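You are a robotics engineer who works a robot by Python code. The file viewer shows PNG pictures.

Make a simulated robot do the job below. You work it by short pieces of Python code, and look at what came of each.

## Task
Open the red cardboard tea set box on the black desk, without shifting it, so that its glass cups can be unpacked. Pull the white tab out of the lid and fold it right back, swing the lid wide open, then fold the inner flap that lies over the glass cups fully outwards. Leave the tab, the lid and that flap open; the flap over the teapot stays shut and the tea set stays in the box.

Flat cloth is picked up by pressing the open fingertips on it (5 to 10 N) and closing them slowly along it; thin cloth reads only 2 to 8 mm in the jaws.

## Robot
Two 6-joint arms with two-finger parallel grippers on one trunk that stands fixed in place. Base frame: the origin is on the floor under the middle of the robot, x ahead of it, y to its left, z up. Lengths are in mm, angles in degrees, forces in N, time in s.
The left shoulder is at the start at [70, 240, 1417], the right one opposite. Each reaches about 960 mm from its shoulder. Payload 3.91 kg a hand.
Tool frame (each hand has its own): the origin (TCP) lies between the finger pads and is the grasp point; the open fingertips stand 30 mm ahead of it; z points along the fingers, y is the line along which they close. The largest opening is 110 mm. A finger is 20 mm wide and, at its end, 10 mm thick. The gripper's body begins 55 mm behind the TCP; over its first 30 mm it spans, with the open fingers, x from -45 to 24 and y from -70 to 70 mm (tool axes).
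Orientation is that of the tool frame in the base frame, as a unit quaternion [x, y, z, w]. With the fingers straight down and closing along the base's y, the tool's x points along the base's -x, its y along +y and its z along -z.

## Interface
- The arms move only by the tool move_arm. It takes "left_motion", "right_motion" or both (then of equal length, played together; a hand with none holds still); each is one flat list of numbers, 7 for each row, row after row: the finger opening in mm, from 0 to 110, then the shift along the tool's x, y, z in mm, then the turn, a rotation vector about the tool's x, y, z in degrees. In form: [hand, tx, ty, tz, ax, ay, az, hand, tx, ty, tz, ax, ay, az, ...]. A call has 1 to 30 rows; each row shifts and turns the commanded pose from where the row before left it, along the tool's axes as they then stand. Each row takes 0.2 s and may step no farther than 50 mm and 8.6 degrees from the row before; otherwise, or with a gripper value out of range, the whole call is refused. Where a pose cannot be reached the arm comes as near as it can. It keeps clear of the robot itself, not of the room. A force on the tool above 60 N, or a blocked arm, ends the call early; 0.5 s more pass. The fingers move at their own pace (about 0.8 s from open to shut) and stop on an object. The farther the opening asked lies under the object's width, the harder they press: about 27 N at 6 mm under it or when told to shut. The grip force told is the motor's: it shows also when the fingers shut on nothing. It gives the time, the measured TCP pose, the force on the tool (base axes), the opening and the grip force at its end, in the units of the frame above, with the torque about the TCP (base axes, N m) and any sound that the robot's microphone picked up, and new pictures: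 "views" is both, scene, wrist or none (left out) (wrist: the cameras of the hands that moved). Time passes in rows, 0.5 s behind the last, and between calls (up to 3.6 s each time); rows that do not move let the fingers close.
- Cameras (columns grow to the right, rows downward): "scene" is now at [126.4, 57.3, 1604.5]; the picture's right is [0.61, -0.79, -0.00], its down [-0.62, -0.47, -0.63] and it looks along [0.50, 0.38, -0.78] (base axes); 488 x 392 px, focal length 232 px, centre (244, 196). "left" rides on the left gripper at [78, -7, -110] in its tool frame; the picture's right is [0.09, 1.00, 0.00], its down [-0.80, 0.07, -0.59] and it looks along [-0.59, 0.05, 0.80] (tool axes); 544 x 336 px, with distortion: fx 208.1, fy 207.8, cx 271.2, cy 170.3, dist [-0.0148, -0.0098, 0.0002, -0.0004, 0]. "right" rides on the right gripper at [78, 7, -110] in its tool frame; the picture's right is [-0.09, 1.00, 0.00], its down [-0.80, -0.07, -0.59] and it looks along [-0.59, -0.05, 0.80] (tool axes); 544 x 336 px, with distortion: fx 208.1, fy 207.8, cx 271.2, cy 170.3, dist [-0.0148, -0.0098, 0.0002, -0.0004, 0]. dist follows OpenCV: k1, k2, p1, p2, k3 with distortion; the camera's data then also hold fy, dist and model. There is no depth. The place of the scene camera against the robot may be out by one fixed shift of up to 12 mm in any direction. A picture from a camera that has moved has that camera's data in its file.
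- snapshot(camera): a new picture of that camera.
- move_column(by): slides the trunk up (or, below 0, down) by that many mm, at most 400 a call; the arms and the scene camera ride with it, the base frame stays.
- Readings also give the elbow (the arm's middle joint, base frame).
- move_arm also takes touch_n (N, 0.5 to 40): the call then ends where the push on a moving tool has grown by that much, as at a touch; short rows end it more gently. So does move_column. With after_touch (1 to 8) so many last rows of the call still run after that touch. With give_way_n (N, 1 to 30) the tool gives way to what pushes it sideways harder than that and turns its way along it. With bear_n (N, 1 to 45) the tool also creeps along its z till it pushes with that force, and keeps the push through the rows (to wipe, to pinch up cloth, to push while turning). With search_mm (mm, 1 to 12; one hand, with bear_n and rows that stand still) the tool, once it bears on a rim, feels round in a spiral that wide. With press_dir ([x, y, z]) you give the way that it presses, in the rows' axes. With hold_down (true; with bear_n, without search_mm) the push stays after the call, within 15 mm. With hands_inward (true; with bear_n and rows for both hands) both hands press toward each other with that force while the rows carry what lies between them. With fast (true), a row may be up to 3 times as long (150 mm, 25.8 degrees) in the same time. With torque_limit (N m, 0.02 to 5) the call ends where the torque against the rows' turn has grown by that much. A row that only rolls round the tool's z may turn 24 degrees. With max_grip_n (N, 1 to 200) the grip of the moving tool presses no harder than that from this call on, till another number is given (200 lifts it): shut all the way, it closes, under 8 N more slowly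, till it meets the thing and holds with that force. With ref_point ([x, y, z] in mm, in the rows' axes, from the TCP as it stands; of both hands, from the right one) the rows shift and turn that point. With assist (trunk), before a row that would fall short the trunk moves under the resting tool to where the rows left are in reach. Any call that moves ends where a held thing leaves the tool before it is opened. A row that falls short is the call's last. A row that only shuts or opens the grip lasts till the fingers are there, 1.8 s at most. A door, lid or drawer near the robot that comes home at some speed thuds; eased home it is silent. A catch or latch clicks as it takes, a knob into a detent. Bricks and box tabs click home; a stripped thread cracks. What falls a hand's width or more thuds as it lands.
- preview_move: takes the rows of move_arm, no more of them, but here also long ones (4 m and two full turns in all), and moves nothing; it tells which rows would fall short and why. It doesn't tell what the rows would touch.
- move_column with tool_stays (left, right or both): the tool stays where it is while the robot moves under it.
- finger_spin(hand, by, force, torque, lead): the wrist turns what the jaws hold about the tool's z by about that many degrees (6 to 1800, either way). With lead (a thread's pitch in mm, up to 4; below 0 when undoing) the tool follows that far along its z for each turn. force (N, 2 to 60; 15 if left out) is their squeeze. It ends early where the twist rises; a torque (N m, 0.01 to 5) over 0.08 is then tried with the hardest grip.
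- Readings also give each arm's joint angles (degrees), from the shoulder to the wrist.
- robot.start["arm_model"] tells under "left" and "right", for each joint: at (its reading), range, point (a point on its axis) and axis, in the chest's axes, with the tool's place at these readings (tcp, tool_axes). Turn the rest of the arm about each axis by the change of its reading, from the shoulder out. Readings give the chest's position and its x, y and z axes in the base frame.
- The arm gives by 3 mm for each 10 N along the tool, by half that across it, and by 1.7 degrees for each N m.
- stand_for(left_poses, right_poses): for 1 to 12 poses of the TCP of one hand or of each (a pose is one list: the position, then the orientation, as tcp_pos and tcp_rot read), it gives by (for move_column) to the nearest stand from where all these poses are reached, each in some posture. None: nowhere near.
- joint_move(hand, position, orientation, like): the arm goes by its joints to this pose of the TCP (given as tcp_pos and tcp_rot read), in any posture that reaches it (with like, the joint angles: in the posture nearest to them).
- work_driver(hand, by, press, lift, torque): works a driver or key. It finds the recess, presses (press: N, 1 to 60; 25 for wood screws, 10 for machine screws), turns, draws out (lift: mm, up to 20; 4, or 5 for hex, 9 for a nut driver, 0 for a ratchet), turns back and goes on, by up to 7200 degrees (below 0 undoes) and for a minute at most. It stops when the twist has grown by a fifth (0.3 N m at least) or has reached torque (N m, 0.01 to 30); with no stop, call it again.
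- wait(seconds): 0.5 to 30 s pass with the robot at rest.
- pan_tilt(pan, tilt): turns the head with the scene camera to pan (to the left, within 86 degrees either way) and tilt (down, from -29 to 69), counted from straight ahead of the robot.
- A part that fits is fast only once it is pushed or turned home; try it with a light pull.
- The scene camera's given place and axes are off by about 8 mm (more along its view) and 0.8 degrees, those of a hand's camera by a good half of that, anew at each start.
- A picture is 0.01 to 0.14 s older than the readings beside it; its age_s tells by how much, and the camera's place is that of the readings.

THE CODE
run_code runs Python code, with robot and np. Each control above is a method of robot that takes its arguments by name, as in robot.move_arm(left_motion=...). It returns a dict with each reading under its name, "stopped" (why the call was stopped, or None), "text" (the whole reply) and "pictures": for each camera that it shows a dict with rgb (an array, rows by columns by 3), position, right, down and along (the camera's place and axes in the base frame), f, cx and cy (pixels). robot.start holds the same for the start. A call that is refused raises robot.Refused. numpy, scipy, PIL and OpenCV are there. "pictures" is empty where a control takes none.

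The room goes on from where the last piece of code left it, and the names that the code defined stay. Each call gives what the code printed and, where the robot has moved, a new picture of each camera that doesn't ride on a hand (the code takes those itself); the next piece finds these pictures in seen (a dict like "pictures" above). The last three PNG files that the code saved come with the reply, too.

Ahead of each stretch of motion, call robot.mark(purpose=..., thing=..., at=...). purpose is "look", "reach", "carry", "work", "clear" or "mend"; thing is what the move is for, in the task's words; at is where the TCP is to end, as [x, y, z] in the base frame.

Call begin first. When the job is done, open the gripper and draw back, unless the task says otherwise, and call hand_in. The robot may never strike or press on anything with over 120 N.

Request:
begin()

```text
The code runs in /workdir/runs/start0.
t: 0.0
left_tcp_pos: [436.0, 533.1, 1224.5]
left_tcp_rot: [-0.001, 1.0, -0.002, -0.001]
left_wrist_force: [-0.3, 0.2, 0.1]
left_wrist_torque: [-0.01, 0.01, 0.03]
left_gripper_width: 109.9
left_grasp_force: 0.0
left_joint angles: [4.6, 84.4, 0.0, 112.0, 86.4, -96.3, 22.0]
left_elbow: [90.9, 645.2, 1379.1]
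right_tcp_pos: [725.7, -239.3, 1103.2]
right_tcp_rot: [0.0, 1.0, -0.001, 0.0]
right_wrist_force: [-0.5, -0.6, 0.3]
right_wrist_torque: [-0.01, 0.01, -0.02]
right_gripper_width: 109.9
right_grasp_force: 0.1
right_joint angles: [47.9, 0.1, 0.0, 67.8, 0.1, -115.5, -0.1]
right_elbow: [386.9, -240.0, 1157.9]
trunk travel left (down, up): [-912.0, 28.0]
chest position: [3.7, 1.6, 1415.9]
chest axes: [[1.0, 0.0, -0.003], [0.0, 1.0, -0.0015], [0.003, 0.0015, 1.0]]
head pan, tilt: [37.5, 51.0]
at 0 s; pictures: scene
```

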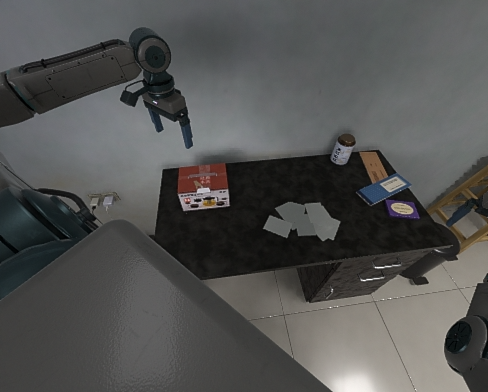

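```python
import json
from PIL import Image
print(robot.start.keys())
print(robot.start['text'])
print(json.dumps(robot.start['arm_model'], default=lambda o: np.array(o).tolist()))
s=robot.snapshot(camera='scene')
p=s['pictures']['scene']
print({k:v for k,v in p.items() if k!='rgb'})
S0=p
im=Image.fromarray(p['rgb']); im.crop((160,140,260,230)).resize((1000,900),Image.BICUBIC).save('a.png')
l=robot.snapshot(camera='left')['pictures']['left']; L0=l
print({k:v for k,v in l.items() if k!='rgb'})
Image.fromarray(l['rgb']).resize((1088,672),Image.BICUBIC).save('b.png')
r=robot.snapshot(camera='right')['pictures']['right']; R0=r
Image.fromarray(r['rgb']).resize((1088,672),Image.BICUBIC).save('c.png')
```

```text
dict_keys(['stopped', 'text', 't', 'left_tcp_pos', 'left_tcp_rot', 'left_wrist_force', 'left_wrist_torque', 'left_gripper_width', 'left_grasp_force', 'left_joint angles', 'left_elbow', 'right_tcp_pos', 'right_tcp_rot', 'right_wrist_force', 'right_wrist_torque', 'right_gripper_width', 'right_grasp_force', 'right_joint angles', 'right_elbow', 'trunk travel left (down, up)', 'chest position', 'chest axes', 'head pan, tilt', 'pictures', 'arm_model'])
t: 0.0
left_tcp_pos: [436.0, 533.1, 1224.5]
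left_tcp_rot: [-0.001, 1.0, -0.002, -0.001]
left_wrist_force: [-0.3, 0.2, 0.1]
left_wrist_torque: [-0.01, 0.01, 0.03]
left_gripper_width: 109.9
left_grasp_force: 0.0
left_joint angles: [4.6, 84.4, 0.0, 112.0, 86.4, -96.3, 22.0]
left_elbow: [90.9, 645.2, 1379.1]
right_tcp_pos: [725.7, -239.3, 1103.2]
right_tcp_rot: [0.0, 1.0, -0.001, 0.0]
right_wrist_force: [-0.5, -0.6, 0.3]
right_wrist_torque: [-0.01, 0.01, -0.02]
right_gripper_width: 109.9
right_grasp_force: 0.1
right_joint angles: [47.9, 0.1, 0.0, 67.8, 0.1, -115.5, -0.1]
right_elbow: [386.9, -240.0, 1157.9]
trunk travel left (down, up): [-912.0, 28.0]
chest position: [3.7, 1.6, 1415.9]
chest axes: [[1.0, 0.0, -0.003], [0.0, 1.0, -0.0015], [0.003, 0.0015, 1.0]]
head pan, tilt: [37.5, 51.0]
{"left": {"at": [4.62, 84.36, 0.0, 112.0, 86.43, -96.33, 22.03], "range": [[-66.0, 170.0], [-23.0, 147.0], [0.0, 0.0], [2.0, 144.0], [-164.0, 164.0], [-115.0, 115.0], [-172.0, 172.0]], "point": [[65.8, 163.6, 1.1], [65.8, 237.8, 1.3], [66.8, 360.3, -10.6], [89.1, 645.9, -36.6], [202.8, 621.4, -24.7], [428.2, 530.1, 3.1], [428.4, 530.2, -51.9]], "axis": [[0.0, -1.0, -0.0015], [0.9965, -0.0001, 0.0835], [0.0, 0.0, 0.0], [0.0831, -0.0968, -0.9918], [-0.9209, 0.373, -0.1135], [-0.375, -0.927, -0.0037], [-0.0045, -0.0021, 1.0]], "slides": [false, false, false, false, false, false, false], "tcp": [429.1, 530.5, -186.9], "tool_axes": [[-1.0, 0.0, -0.0045], [0.0, 1.0, 0.0021], [0.0045, 0.0021, -1.0]]}, "right": {"at": [47.88, 0.08, 0.0, 67.78, 0.08, -115.54, -0.05], "range": [[-66.0, 170.0], [-23.0, 147.0], [0.0, 0.0], [2.0, 144.0], [-164.0, 164.0], [-115.0, 115.0], [-172.0, 172.0]], "point": [[65.8, -168.0, 0.6], [65.8, -242.2, 0.5], [157.3, -242.2, -81.7], [384.1, -242.4, -258.7], [496.5, -242.5, -226.5], [716.8, -242.8, -119.8], [717.1, -242.7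, -174.8]], "axis": [[0.0, -1.0, -0.0015], [-0.6684, 0.0011, -0.7438], [0.0, 0.0, 0.0], [-0.0011, -1.0, -0.0006], [0.9, -0.0012, 0.4358], [-0.0005, -1.0, -0.0018], [0.0052, 0.0018, -1.0]], "slides": [false, false, false, false, false, false, false], "tcp": [717.8, -242.5, -309.8], "tool_axes": [[-1.0, -0.0004, -0.0052], [-0.0004, 1.0, 0.0018], [0.0052, 0.0018, -1.0]]}}
{'position': array([ 126.4,   57.3, 1604.5]), 'right': array([ 6.082e-01, -7.938e-01, -6.000e-04]), 'down': array([-0.6184, -0.4734, -0.6273]), 'along': array([ 0.4976,  0.3819, -0.7788]), 'f': 231.8, 'cx': 244.0, 'cy': 196.0, 'age_s': 0.033}
{'position': array([ 359.9,  527.7, 1335.4]), 'right': array([-0.089 ,  0.996 , -0.0017]), 'down': array([0.8022, 0.0727, 0.5928]), 'along': array([ 0.5905,  0.0514, -0.8054]), 'f': 208.1, 'cx': 271.2, 'cy': 170.3, 'fy': 207.8, 'dist': array([-0.0148, -0.0098,  0.0002, -0.0004,  0.    ]), 'model': 'radial', 'age_s': 0.043}
at 0 s; pictures: a.png, b.png, c.png
```

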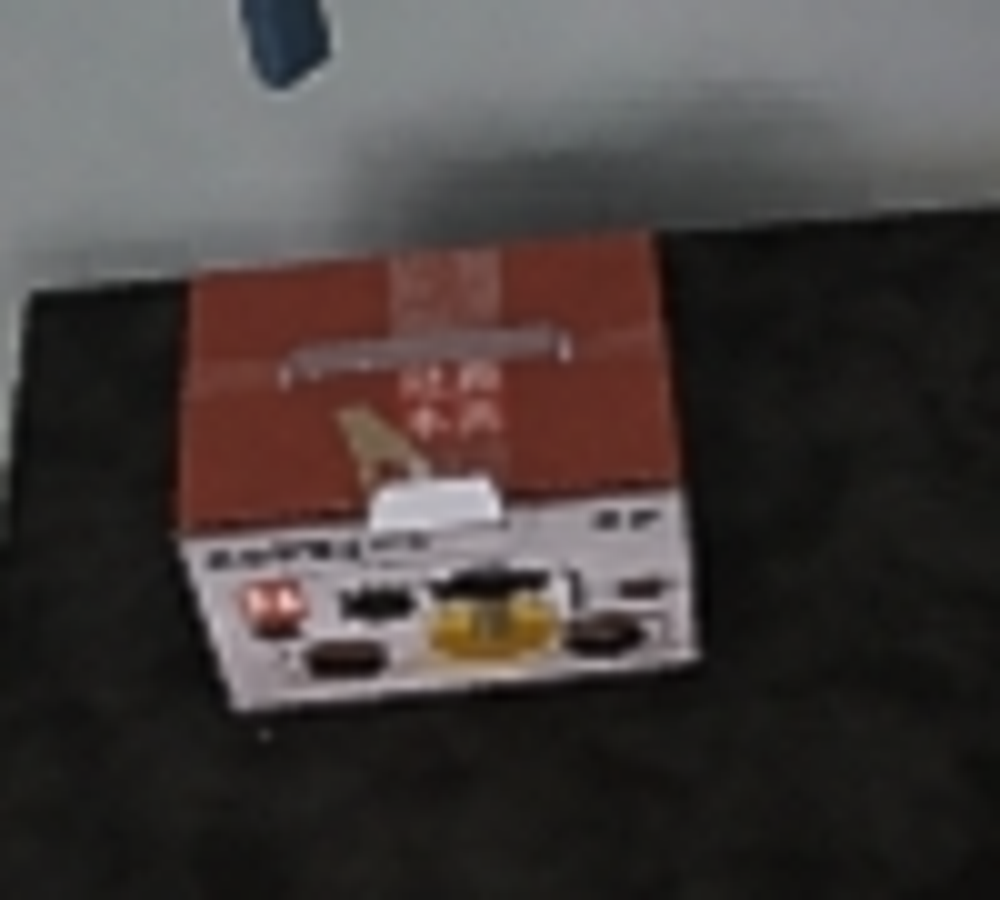

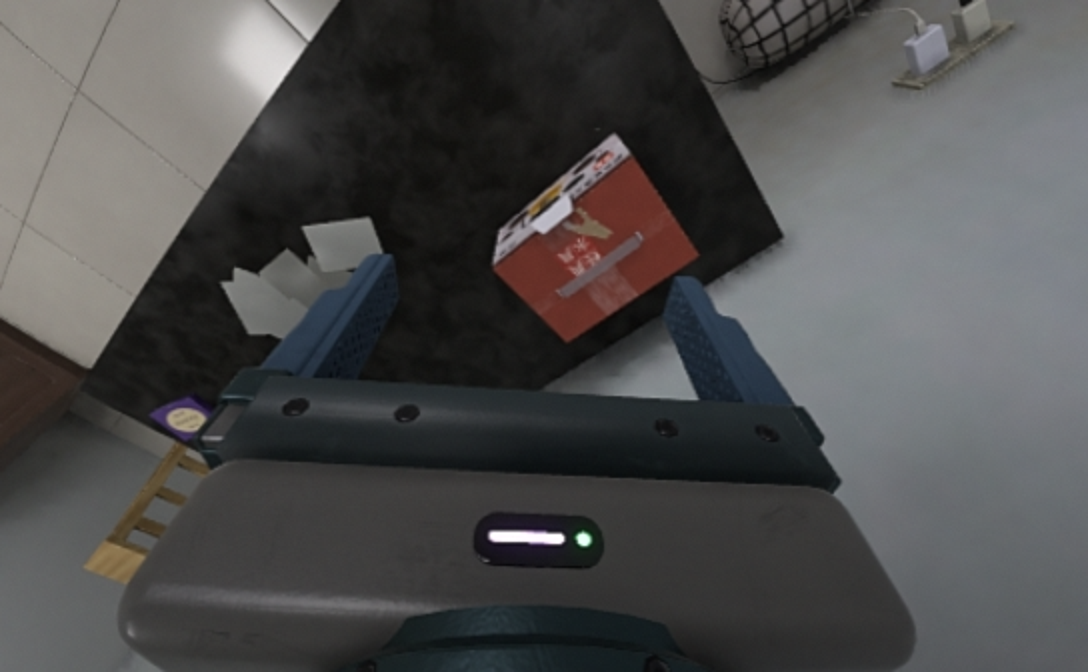

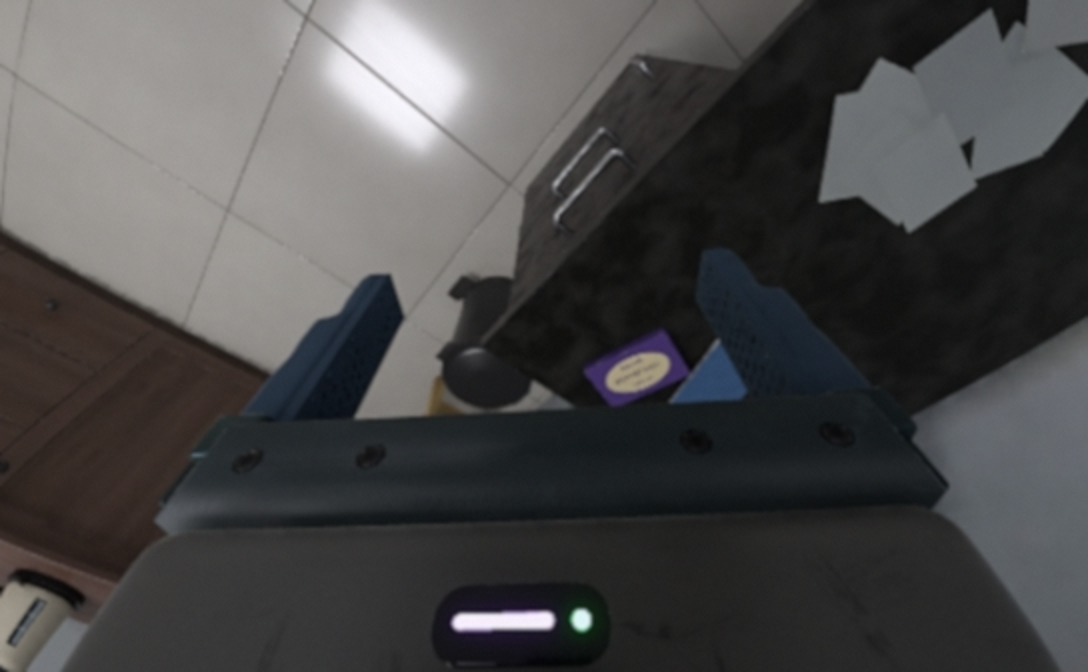

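```python
import cv2
from scipy.spatial.transform import Rotation as Rot
from scipy.optimize import least_squares
np.set_printoptions(precision=2,suppress=True,linewidth=150)
def ray(p,u,v):
    if 'dist' in p:
        K=np.array([[p['f'],0,p['cx']],[0,p['fy'],p['cy']],[0,0,1.]])
        x,y=cv2.undistortPoints(np.array([[[u,v]]],float),K,np.array(p['dist'],float))[0,0]
    else: x,y=(u-p['cx'])/p['f'],(v-p['cy'])/p['f']
    d=p['along']+x*p['right']+y*p['down']; return np.array(p['position'],float),d/np.linalg.norm(d)
def proj(p,X):
    d=np.array(X,float)-p['position']; z=d@p['along']; x=d@p['right']/z; y=d@p['down']/z
    if 'dist' in p:
        k1,k2,p1,p2,k3=p['dist']; r2=x*x+y*y; c=1+k1*r2+k2*r2*r2+k3*r2**3
        x,y=x*c+2*p1*x*y+p2*(r2+2*x*x), y*c+p1*(r2+2*y*y)+2*p2*x*y
        return np.array([p['cx']+p['f']*x,p['cy']+p['fy']*y])
    return np.array([p['cx']+p['f']*x,p['cy']+p['f']*y])
def tri(*obs):
    A=np.zeros((3,3));b=np.zeros(3);rs=[ray(*o) for o in obs]
    for o,d in rs:
        M=np.eye(3)-np.outer(d,d);A+=M;b+=M@o
    X=np.linalg.solve(A,b)
    return X,[float(np.linalg.norm(np.cross(X-o,d))) for o,d in rs]
def onz(p,u,v,z):
    o,d=ray(p,u,v); return o+d*(z-o[2])/d[2]
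def crop(p,x0,y0,x1,y1,k,name):
    Image.fromarray(p['rgb']).crop((x0,y0,x1,y1)).resize(((x1-x0)*k,(y1-y0)*k),Image.BICUBIC).save(name)
crop(L0,235,55,360,180,8,'a.png')
sc=lambda x,y:(S0,160+x/10,140+y/10)
lc=lambda x,y:(L0,x/2,y/2)
for n,a,b in [('FLt',(178,537),(632,155)),('FRt',(682,487),(493,266)),('BLt',(195,270),(699,256)),('BRt',(655,228),(567,343)),('FLb',(235,712),(613,133)),('FRb',(702,660),(497,232)),('desk',(30,293),(783,237))]:
    print(n,tri(sc(*a),lc(*b)))
```

```text
FLt (array([442.55, 629.54, 881.14]), [7.31124726098615, 7.311247260986429])
FRt (array([584.68, 488.4 , 879.46]), [3.3992270500612167, 3.3992270500612567])
BLt (array([538.72, 721.48, 901.85]), [4.792591011329287, 4.792591011329346])
BRt (array([684.75, 588.96, 891.33]), [1.4035051135142254, 1.4035051135140821])
FLb (array([440.82, 626.66, 763.9 ]), [8.952121456647252, 8.952121456647301])
FRb (array([586.15, 483.59, 763.95]), [5.691417173580354, 5.691417173580559])
desk (array([547.41, 884.4 , 783.9 ]), [7.3471980630912785, 7.347198063091205])
at 0 s; pictures: a.png
```

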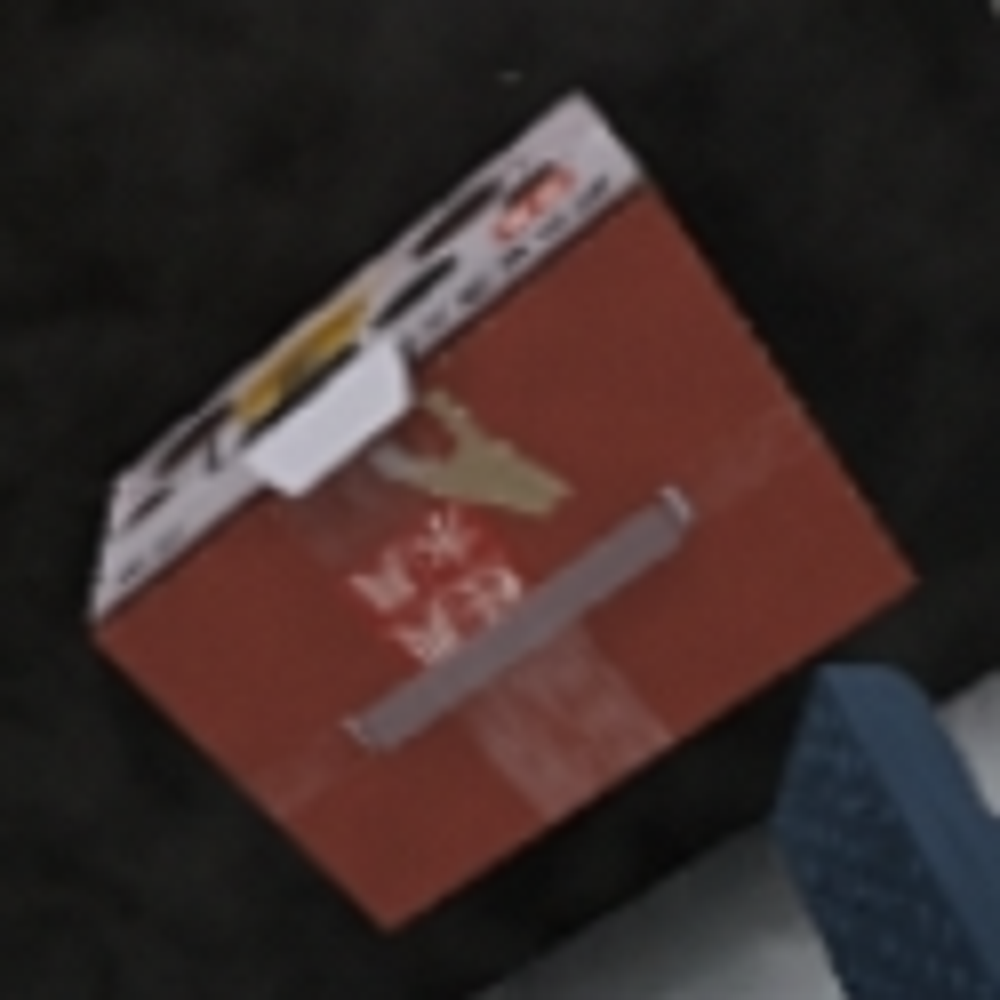

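```python
def adj(p,dp,dr):
    q=dict(p);R=Rot.from_rotvec(np.radians(dr))
    q['position']=p['position']+dp
    for k in('right','down','along'): q[k]=R.apply(p[k])
    return q
l8=lambda x,y:(235+x/8-.5,55+y/8-.5)
s10=lambda x,y:(160+x/10-.5,140+y/10-.5)
obsS={'FLt':s10(178,537),'FRt':s10(682,487),'BLt':s10(195,270),'BRt':s10(655,228),'FLb':s10(235,712),'FRb':s10(702,660)}
obsL={'FLt':l8(650,183),'FRt':l8(88,628),'BLt':l8(921,578),'BRt':l8(388,935),'FLb':l8(578,88),'FRb':l8(112,487)}
def corners(b):
    x,y,z,th,W,D,H=b; th=np.radians(th)
    u=np.array([np.cos(th),np.sin(th),0]);v=np.array([-np.sin(th),np.cos(th),0]);o=np.array([x,y,z]);k=np.array([0,0,1.])
    return {'FLt':o-u*W/2,'FRt':o+u*W/2,'BLt':o-u*W/2+v*D,'BRt':o+u*W/2+v*D,'FLb':o-u*W/2-k*H,'FRb':o+u*W/2-k*H,'BRb':o+u*W/2-k*H+v*D,'BLb':o-u*W/2-k*H+v*D}
def res(x):
    c=corners(x[:7]);S=adj(S0,x[7:10],x[10:13]);L=adj(L0,x[13:16],x[16:19]);r=[]
    for k in obsS: r+=list((proj(S,c[k])-obsS[k])/0.4)+list((proj(L,c[k])-obsL[k])/0.4)
    return np.r_[r,x[7:10]/7,x[10:13]/0.5,x[13:16]/3,x[16:19]/0.3]
f=least_squares(res,np.r_[513,559,882,-44,200,140,118,np.zeros(12)])
print(f.x,np.sqrt(np.diag(np.linalg.inv(f.jac.T@f.jac)))[:7],f.fun)
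S=adj(S0,f.x[7:10],f.x[10:13]);L=adj(L0,f.x[13:16],f.x[16:19])
def setbox(b):
    global O,U,V,K,RB,BOX
    BOX=np.array(b);th=np.radians(b[3]);O=np.array(b[:3]);U=np.array([np.cos(th),np.sin(th),0]);V=np.array([-np.sin(th),np.cos(th),0]);K=np.array([0,0,1.]);RB=np.c_[U,V,K]
setbox(f.x[:7])
tob=lambda X:RB.T@(np.array(X)-O)
frb=lambda *x:O+RB@np.array(x,float).ravel()
for n,a,b in [('tabLF',(369,532),(395,338)),('tabRF',(503,520),(243,457)),('tabRB',(495,477),(288,497)),('tabLB',(378,485),(413,400)),('hL',(287,365),(675,505)),('hR',(565,335),(368,735)),('desk',(30,293),(1252,508))]:
    X,e=tri((S,*s10(*a)),(L,*l8(*b)));print(n,tob(X),e)
print(tob([70,240,1417]),tob([70,-240,1417]))
for uv in [(163,169),(380,151),(155,235),(452,247),(200,279)]: print(tob(onz(S,*uv,O[2]-BOX[6])))
Image.fromarray(S0['rgb']).resize((1464,1176),Image.BICUBIC).save('a.png')
```

```text
[526.92 561.96 853.93 -44.95 211.93 156.14 125.48   5.6   -4.9   -4.02  -0.54  -0.    -0.23  -1.03   0.9    0.74   0.49   0.04  -0.04] [4.97 4.09 9.42 0.32 3.6  2.9  2.9 ] [-0.14 -0.34 -0.58 -2.23  1.19 -0.49 -0.72  1.49 -0.84  0.72 -0.5   1.6   0.05  0.87  0.1  -0.63  0.6  -0.67  0.69  0.83 -0.67  0.06  1.5  -0.91
  0.8  -0.7  -0.57 -1.09 -0.   -0.45 -0.34  0.3   0.25  1.64  0.13 -0.13]
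tabLF [-26.91 -10.56   2.62] [0.0857998419307762, 0.08579984193064209]
tabRF [ 28.54 -12.54   4.21] [0.2207428226985934, 0.22074282269881682]
tabRB [25.72  4.02 11.52] [1.1485953445980228, 1.1485953445981625]
tabLB [-21.53   3.15  15.41] [0.3816800672594669, 0.381680067259437]
hL [-60.77  79.48  12.24] [1.0515714465317187, 1.0515714465319015]
hR [59.27 84.3   8.86] [1.7889341343425198, 1.7889341343425564]
desk [-224.89  295.36 -134.88] [0.3811613811305524, 0.3811613811305423]
[ -95.94 -550.67  563.07] [ 243.16 -890.39  563.07]
[-218.56  283.69 -125.48]
[ 997.25  271.71 -125.48]
[-220.89 -112.42 -125.48]
[ 993.93 -330.7  -125.48]
[ -36.09 -324.05 -125.48]
at 0 s; pictures: a.png
```

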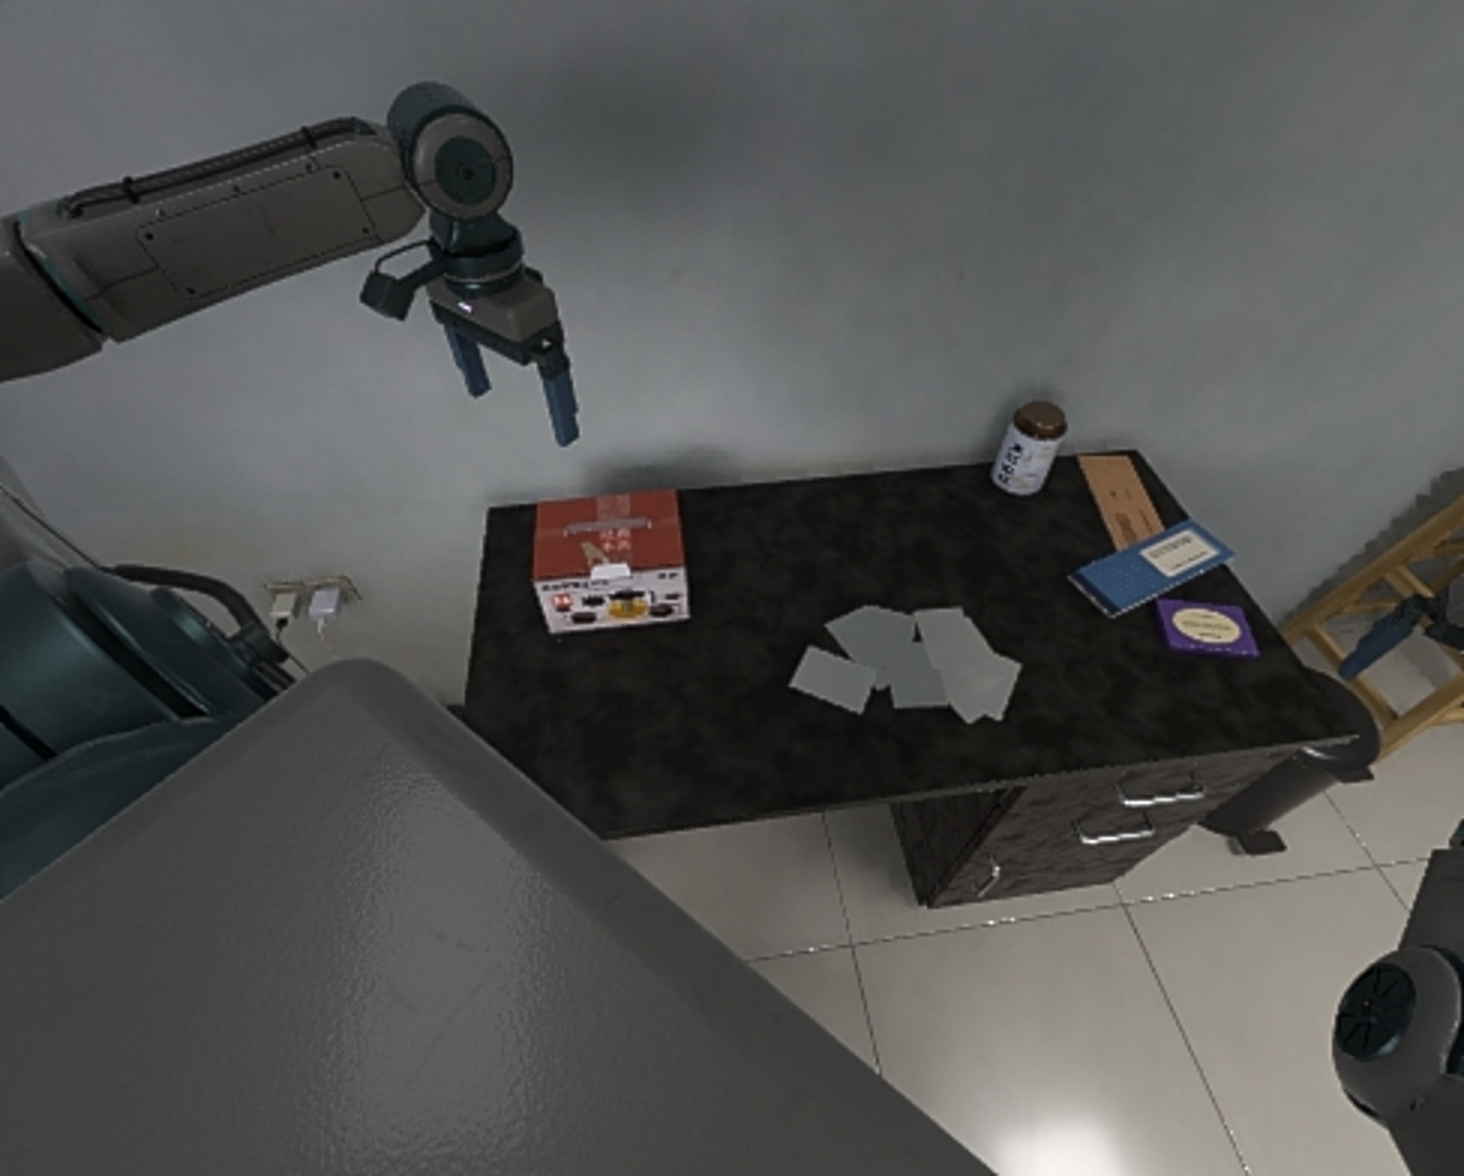

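```python
AM=robot.start['arm_model']
CH=np.array(robot.start['chest position']);CA=np.array(robot.start['chest axes']).T
def fk(h,q,dz=0,pts=False):
    m=AM[h];R=np.eye(3);t=np.zeros(3);P=[]
    for i in range(7):
        a=np.array(m['axis'][i]);p=np.array(m['point'][i]);P.append(CH+[0,0,dz]+CA@(R@p+t))
        if i==2: continue
        Ri=Rot.from_rotvec(a/np.linalg.norm(a)*np.radians(q[i]-m['at'][i])).as_matrix()
        t=t+R@(p-Ri@p);R=R@Ri
    X=CH+[0,0,dz]+CA@(R@np.array(m['tcp'])+t);Rt=CA@R@np.array(m['tool_axes']).T
    return (X,Rt,P) if pts else (X,Rt)
def ik(h,X,R,q0,dz=0):
    idx=[0,1,3,4,5,6];rg=np.array(AM[h]['range'])[idx]
    def full(x): q=np.zeros(7);q[idx]=x;return q
    def r(x):
        a,b=fk(h,full(x),dz);return np.r_[a-X,Rot.from_matrix(b@R.T).as_rotvec()*200]
    f=least_squares(r,np.clip(np.array(q0,float)[idx],rg[:,0]+.1,rg[:,1]-.1),bounds=(rg[:,0],rg[:,1]))
    return full(f.x),np.linalg.norm(f.fun)
def ori(pitch=0,yaw=0,roll=0):
    # pitch>0: fingers lean toward +V ; yaw about up; roll about tool z
    R0=np.c_[[0,-1,0],[-1,0,0],[0,0,-1.]]
    return RB@Rot.from_euler('z',yaw,degrees=True).as_matrix()@Rot.from_euler('x',pitch,degrees=True).as_matrix()@R0@Rot.from_euler('z',roll,degrees=True).as_matrix()
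print(fk('left',AM['left']['at']),np.linalg.det(ori()),ori(30))
for dz in (0,-100,-200,-300):
    print(dz)
    for n,b,o in [('tab',(0,0,30),(0,)),('tab45',(0,-20,20),(45,)),('tab80',(0,-50,-20),(80,)),('handle',(0,80,35),(0,0,90)),('handle-20',(0,110,95),(-20,0,90)),('lidend',(0,220,70),(60,)),('flapL',(-170,78,20),(20,)),('flapR',(170,78,20),(20,))]:
        q,e=ik('left',frb(b),ori(*o),AM['left']['at'],dz);print('  ',n,q,round(e,1))
    q,e=ik('right',frb(100,0,0),ori(60,20),AM['right']['at'],dz);print('   right',q,round(e,1))
```

```text
(array([ 432.24,  531.82, 1226.92]), array([[-1.,  0.,  0.],
       [-0.,  1.,  0.],
       [-0.,  0., -1.]])) 1.0 [[-0.61 -0.71  0.35]
 [-0.61  0.71  0.35]
 [-0.5   0.   -0.87]]
0
   tab [ 15.39  35.52   0.    69.45  34.08 -88.46  33.28] 0.0
   tab45 [ -4.55  29.34   0.    89.16  -7.69 -55.53  58.08] 0.0
   tab80 [ -7.6   16.99   0.    73.79 -83.77 -40.33 114.01] 0.0
   handle [ 30.71  34.46   0.    46.94  29.3  -83.64 -67.81] 0.0
   handle-20 [ 60.12  34.57   0.     5.97  20.2  -88.88 -81.91] 12.1
   lidend [ 28.23  31.72   0.    42.71 -18.26 -26.08  54.85] 0.0
   flapL [  1.94  50.26   0.    63.67  42.93 -57.38  28.35] 0.0
   flapR [ 35.22  18.41   0.    46.96   3.52 -67.2   35.46] 0.0
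   right [  42.11  -23.      0.      3.23   84.85  -49.26 -125.59] 260.0
-100
   tab [ 15.95  41.94   0.    81.56  40.67 -99.61  39.35] 0.0
   tab45 [ -5.26  37.79   0.   103.07   0.48 -68.86  58.6 ] 0.0
   tab80 [-12.52  22.36   0.    93.69 -62.78 -45.81  93.02] 0.0
   handle [ 29.78  39.42   0.    61.87  33.72 -97.   -62.5 ] 0.0
   handle-20 [  55.65   37.29    0.     28.07   24.56 -109.06  -76.51] 0.0
   lidend [ 24.71  37.12   0.    61.47  -5.25 -41.27  45.96] 0.0
   flapL [ -4.65  62.51   0.    77.18  51.81 -63.21  37.47] 0.0
   flapR [ 34.72  21.     0.    63.11   5.79 -82.93  35.39] 0.0
   right [  48.83  -23.      0.      2.22   83.49  -55.64 -118.79] 265.5
-200
   tab [  20.28   47.81    0.     89.16   47.58 -109.71   44.4 ] 0.0
   tab45 [ -2.91  48.25   0.   113.31  10.19 -80.57  61.54] 0.0
   tab80 [-14.1   29.95   0.   109.29 -46.96 -55.81  79.73] 0.0
   handle [  33.57   43.56    0.     70.26   37.24 -108.46  -59.15] 0.0
   handle-20 [  69.78   37.72    0.     18.8    16.03 -115.    -79.5 ] 21.5
   lidend [ 26.36  42.3    0.    72.45   2.2  -53.43  41.44] 0.0
   flapL [-15.47  81.72   0.    85.76  67.88 -59.41  46.71] 0.0
   flapR [ 38.48  23.21   0.    72.53   7.31 -95.99  34.72] 0.0
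   right [  56.52  -23.      0.      2.     81.31  -61.86 -109.65] 279.9
-300
   tab [  25.56   54.54    0.     94.54   56.99 -115.     49.5 ] 12.2
   tab45 [  3.05  59.28   0.   119.87  21.97 -90.05  64.93] 0.0
   tab80 [-12.47  40.49   0.   121.62 -33.78 -68.58  72.95] 0.0
   handle [  38.58   47.85    0.     76.17   42.22 -115.    -56.2 ] 14.4
   handle-20 [  51.58   47.36    0.     58.28   45.91 -115.    -61.57] 79.1
   lidend [ 32.09  46.23   0.    78.56   7.45 -64.01  36.78] 0.0
   flapL [ -9.72  89.99   0.    86.18  76.56 -69.35  45.34] 19.4
   flapR [  45.37   24.58    0.     77.26    7.58 -107.33   33.09] 0.0
   right [ 65.6  -23.     0.     2.    78.86 -67.63 -98.64] 296.8
at 0 s; pictures: none, as the robot has not moved
```

```python
from scipy.spatial.transform import Slerp
st={'X':np.array(robot.start['left_tcp_pos'],float),'R':Rot.from_quat(robot.start['left_tcp_rot']).as_matrix(),'w':110.,'q':AM['left']['at']}
def rows_for(way,step=40,ang=7.5,start=None):
    # way: list of (X,R,w[,nmin])
    X,R,w=(st['X'],st['R'],st['w']) if start is None else start;rows=[]
    for wp in way:
        X1,R1,w1=wp[:3];rv=Rot.from_matrix(R.T@R1).as_rotvec()
        n=max(int(np.ceil(np.linalg.norm(X1-X)/step)),int(np.ceil(np.degrees(np.linalg.norm(rv))/ang)),wp[3] if len(wp)>3 else 1)
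        Xa,Ra=X,R
        for i in range(1,n+1):
            Xb=X+(X1-X)*i/n;Rb=R@Rot.from_rotvec(rv*i/n).as_matrix()
            rows.append(np.r_[w+(w1-w)*i/n,Ra.T@(Xb-Xa),np.degrees(rv/n)]);Xa,Ra=Xb,Rb
        X,R,w=X1,R1,w1
    return np.array(rows),(X,R,w)
LOG=[]
def report(r):
    X=np.array(r['left_tcp_pos']);R=Rot.from_quat(r['left_tcp_rot']).as_matrix()
    print('stopped',r['stopped'],'t',r['t'],'\n tcp',tob(X),'tip',tob(X+30*R[:,2]),'z',RB.T@R[:,2],'y',RB.T@R[:,1],'\n F',RB.T@np.array(r['left_wrist_force']),'T',RB.T@np.array(r['left_wrist_torque']),'w',r['left_gripper_width'],'g',r['left_grasp_force'],'q',r['left_joint angles'])
    known=('t:','left_','right_','trunk','chest','head')
    for ln in r['text'].splitlines():
        if not ln.startswith(known): print('  >',ln)
    return X,R
def go(way,step=40,ang=7.5,**kw):
    rows,(X,R,w)=rows_for(way,step,ang)
    r=robot.move_arm(left_motion=[float(x) for x in rows.ravel()],views='wrist',**kw);LOG.append(r)
    Xm,Rm=report(r);print(' rows',len(rows),'err',RB.T@(Xm-X),np.degrees(Rot.from_matrix(Rm@R.T).as_rotvec()))
    if r['stopped'] or 'give_way_n' in kw or 'bear_n' in kw: X,R=Xm,Rm
    st.update(X=X,R=R,w=w,q=r['left_joint angles']);return r
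def prev(way,step=40,ang=7.5):
    rows,_=rows_for(way,step,ang);print(len(rows),robot.preview_move(left_motion=[float(x) for x in rows.ravel()])['text'])
way=[(frb(0,-25,105),ori(8),80,9)]
prev(way)
robot.mark(purpose='reach',thing='white tab',at=list(way[-1][0]))
r=go(way)
L1=robot.snapshot(camera='left')['pictures']['left']
crop(L1,0,0,544,336,2,'a.png')
crop(L1,170,50,370,200,6,'b.png')
```

```text
9 every row is in reach
stopped None t 2.5 
 tcp [ -2.4  -25.51 104.77] tip [ -2.53 -21.31  75.06] z [-0.    0.14 -0.99] y [-1.  0.  0.] 
 F [-0.71  0.    0.4 ] T [0.02 0.04 0.01] w 79.6 g 0.1 q [7.0, 42.2, 0.0, 90.8, 36.3, -91.9, 44.9]
  > left joints allow a turn about the tool's z of: [210.0, -120.0]
 rows 9 err [-2.4  -0.51 -0.23] [ 0.23  0.15 -0.13]
at 2 s; pictures: scene, a.png, b.png
```

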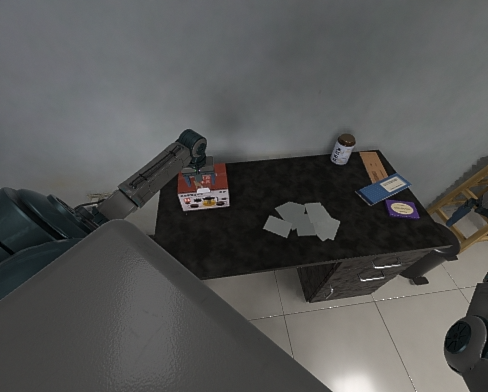

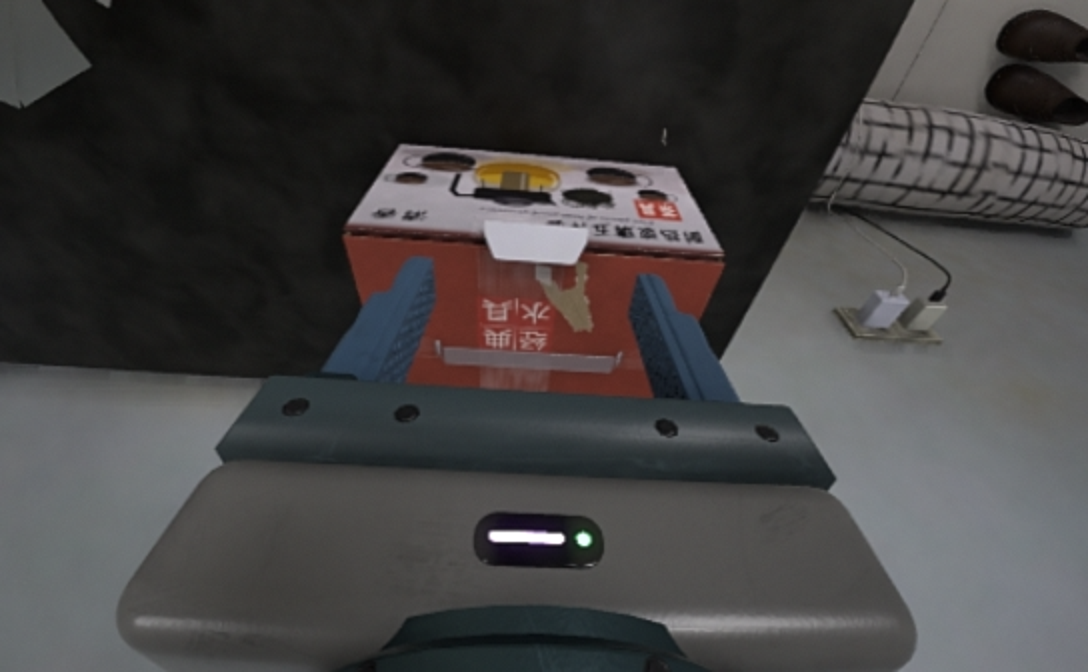

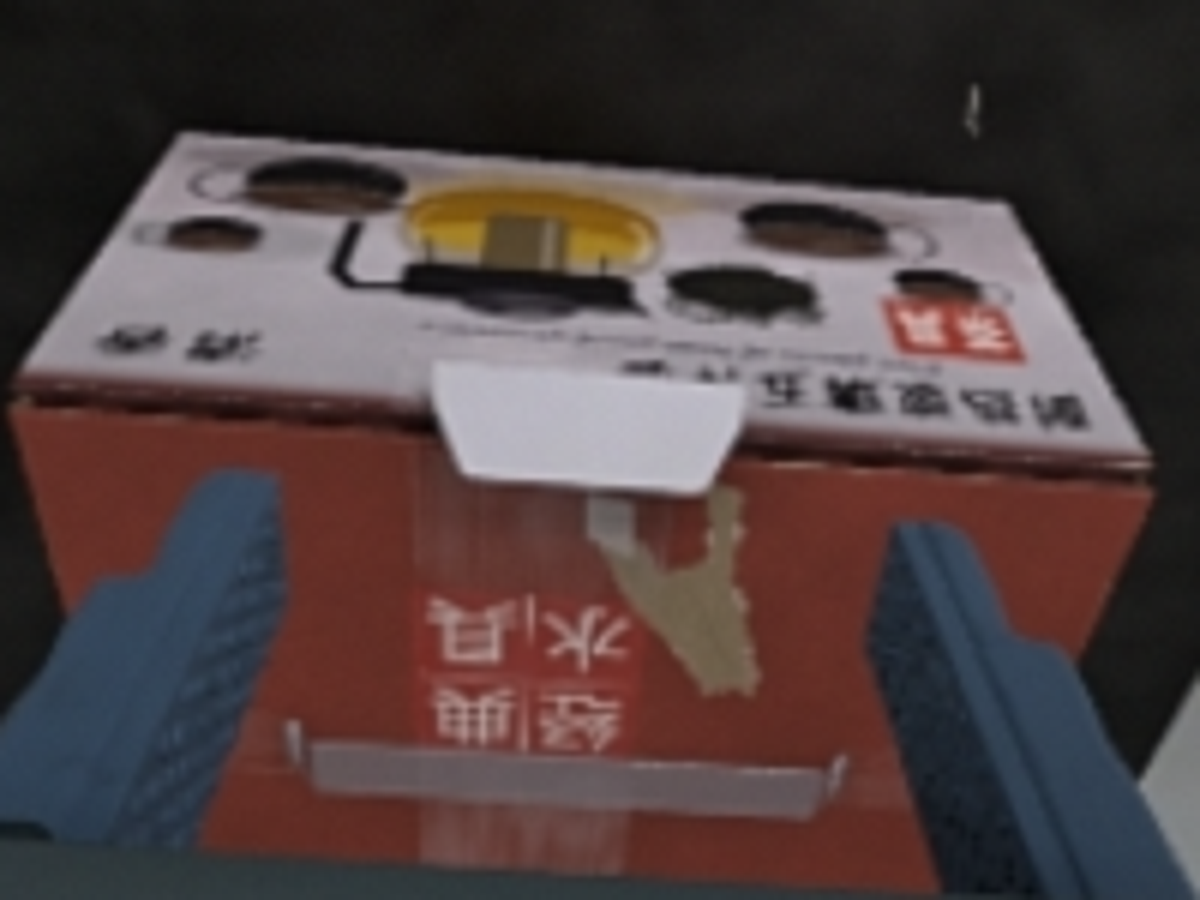

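```python
def adjc(p,dp,dr):
    C=np.c_[p['right'],p['down'],p['along']]
    return adj(p,C@dp,C@dr)
l6=lambda x,y:(170+x/6-.5,50+y/6-.5)
obsL1={'FLt':l6(1155,490),'FRt':l6(8,405),'FLb':l6(1006,202),'FRb':l6(181,131)}
def res(x):
    c=corners(x[:7]);S=adj(S0,x[7:10],x[10:13]);L=adjc(L0,x[13:16],x[16:19]);M=adjc(L1,x[13:16],x[16:19]);r=[]
    for k in obsS: r+=list((proj(S,c[k])-obsS[k])/0.5)+list((proj(L,c[k])-obsL[k])/0.5)
    for k in obsL1: r+=list((proj(M,c[k])-obsL1[k])/0.7)
    return np.r_[r,x[7:10]/7,x[10:13]/0.5,x[13:16]/3,x[16:19]/0.3]
f=least_squares(res,f.x)
print(f.x,np.sqrt(np.diag(np.linalg.inv(f.jac.T@f.jac)))[:7],f.fun)
S=adj(S0,f.x[7:10],f.x[10:13]);CAL=f.x[13:19].copy();cal=lambda p:adjc(p,CAL[:3],CAL[3:]);L=cal(L0);M=cal(L1)
setbox(f.x[:7])
for n,a,b,c in [('tabLF',(369,532),(395,338),(746,385)),('tabRF',(503,520),(243,457),(432,362)),('tabRB',(495,477),(288,497),(466,478)),('tabLB',(378,485),(413,400),(707,494)),('hL',(287,365),(655,505),(828,770)),('hR',(565,335),(368,718),(308,740)),('hLb',(287,365),(683,540),(815,818)),('hRb',(565,335),(392,750),(316,792))]:
    X,e=tri((M,*l6(*c)),(L,*l8(*b)));print(n,tob(X),e,(proj(S,X)+.5-[160,140])*10,a)
print(tob(L['position']),tob(M['position']),tob(st['X']))
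def cropr(p,x0,y0,x1,y1,k,name):
    Image.fromarray(p['rgb']).crop((x0,y0,x1,y1)).resize(((x1-x0)*k,(y1-y0)*k),Image.LANCZOS).rotate(180).save(name)
cropr(L1,225,95,315,150,14,'a.png')
cropr(L0,255,85,300,125,24,'b.png')
```

```text
[522.1  565.39 863.72 -44.84 208.51 153.04 127.39   5.45   0.09  -3.76  -0.4   -0.01  -0.08   3.4   -3.    -4.11  -0.21   0.54   0.29] [1.38 1.68 3.7  0.33 1.67 1.4  1.89] [ 0.08 -0.79  0.   -1.12  0.5  -0.89 -0.29  1.69 -0.46  0.67 -0.4   1.39 -0.27  0.77  0.04 -0.53  1.01 -0.13  0.33  0.26 -0.79  0.49  1.47 -1.6
  0.91 -1.08 -0.8  -0.85 -0.7   1.01  0.25  1.15  0.78  0.01 -0.54 -0.8  -0.02 -0.16  1.13 -1.   -1.37 -0.7   1.81  0.95]
tabLF [-25.51  -8.91  -7.7 ] [0.7424192338811823, 0.7424192338811446] [374.88 542.06] (369, 532)
tabRF [ 30.25 -10.64  -5.07] [0.2966537084545885, 0.29665370845469746] [509.59 527.58] (503, 520)
tabRB [23.32  1.92 11.75] [0.7691882556505006, 0.7691882556505032] [486.9  479.99] (495, 477)
tabLB [-20.14   4.91   6.14] [0.06575473399948865, 0.06575473399976321] [382.51 493.87] (378, 485)
hL [-56.34  75.17   6.34] [0.6752928743250179, 0.6752928743248423] [295.66 378.63] (287, 365)
hR [56.91 80.46  0.09] [1.337363151106593, 1.3373631511067945] [559.81 354.98] (565, 335)
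hLb [-56.56  89.63   7.51] [0.2637550430527378, 0.26375504305266856] [295.03 352.66] (287, 365)
hRb [55.95 92.18  5.26] [0.6167832990025043, 0.6167832990027321] [554.97 327.86] (565, 335)
[ -94.16 -142.62  473.2 ] [   8.42 -121.55  194.67] [  5.8  -24.03  95.21]
at 2 s; pictures: a.png, b.png
```

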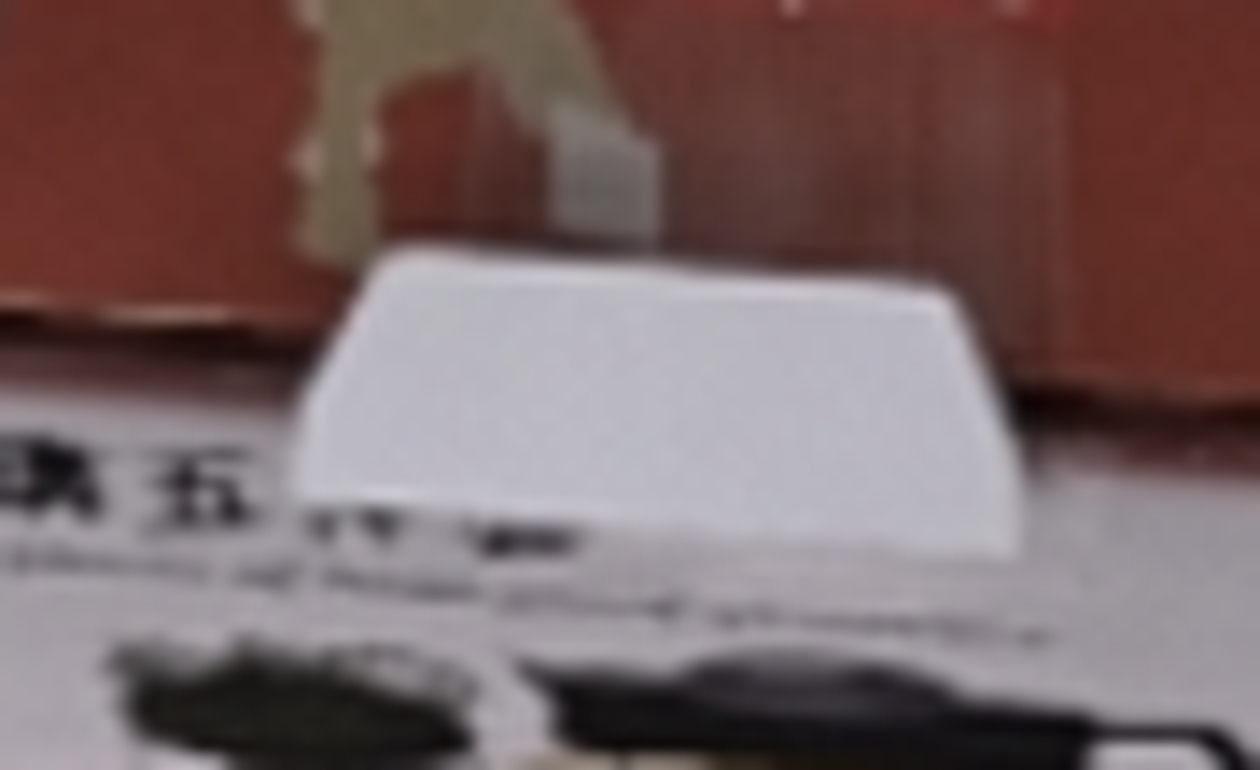

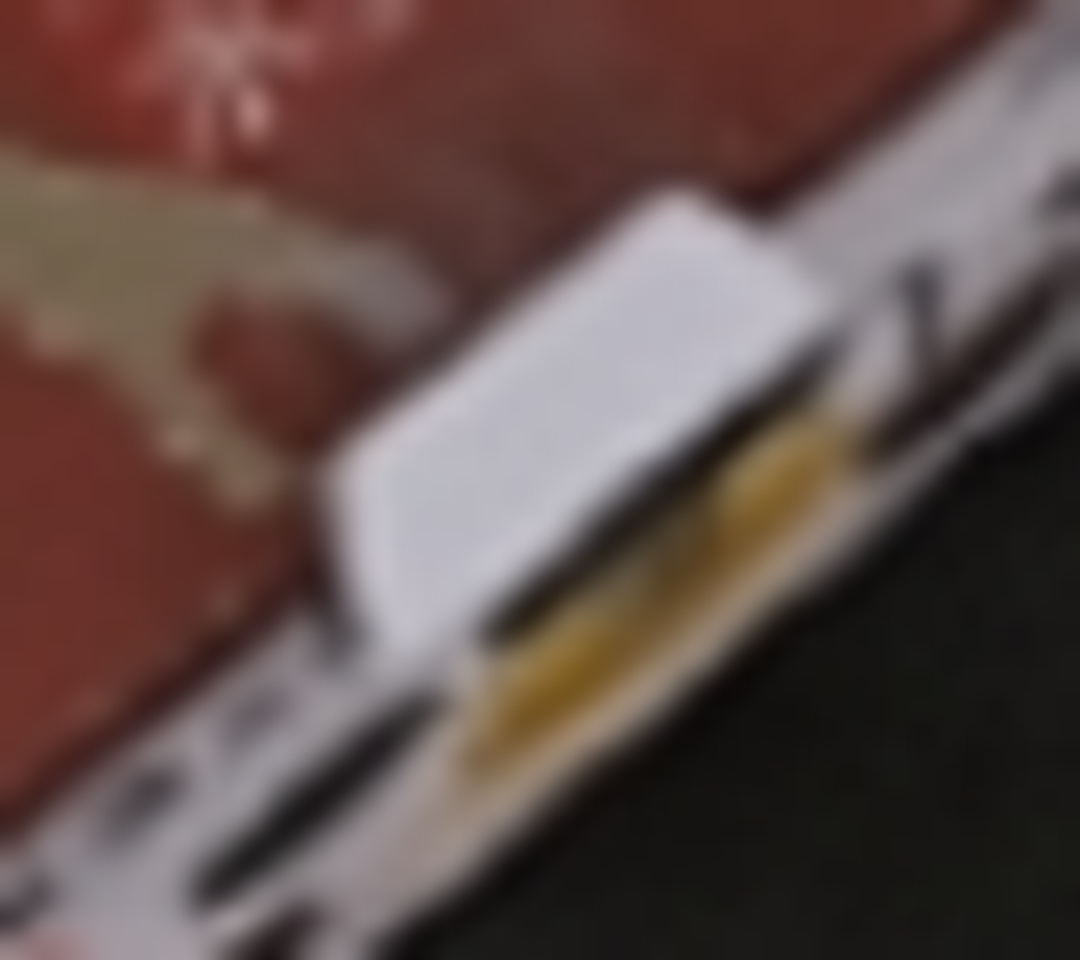

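```python
r=LOG[-1];Xm=np.array(r['left_tcp_pos']);Rm=Rot.from_quat(r['left_tcp_rot']).as_matrix()
s=robot.snapshot(camera='left');print(s['text'])
for P in (L1,M):
  print([ (proj(P,Xm+Rm@np.array([x,y*39.8,30]))+.5-[170,50])*6 for y in(1,-1) for x in (10,-10)])
def rect(p,o,a,b,na,nb,k=5):
    A,B=np.meshgrid((np.arange(na*k)+.5)/k,(np.arange(nb*k)+.5)/k)
    X=frb(o)+A[...,None]*(RB@np.array(a,float))+B[...,None]*(RB@np.array(b,float))
    uv=proj(p,X.reshape(-1,3)).astype(np.float32)
    return cv2.remap(p['rgb'],uv[0].reshape(A.shape),uv[1].reshape(A.shape),cv2.INTER_CUBIC)
Image.fromarray(np.vstack([rect(p,(-120,0,20),(1,0,0),(0,0,-1),240,160,3) for p in (S,L,M)])).save('a.png')
Image.fromarray(np.vstack([rect(p,(-120,160,0),(1,0,0),(0,-1,0),240,180,3) for p in (S,L,M)])).save('b.png')
crop(L1,195,115,345,175,10,'c.png')
```

```text
taken
[array([946.63, 509.9 ]), array([910.04, 644.32]), array([302.06, 457.86]), array([310.98, 599.4 ])]
[array([898.22, 533.05]), array([865.54, 662.27]), array([268.8 , 485.28]), array([279.73, 621.59])]
at 2 s; pictures: a.png, b.png, c.png
```

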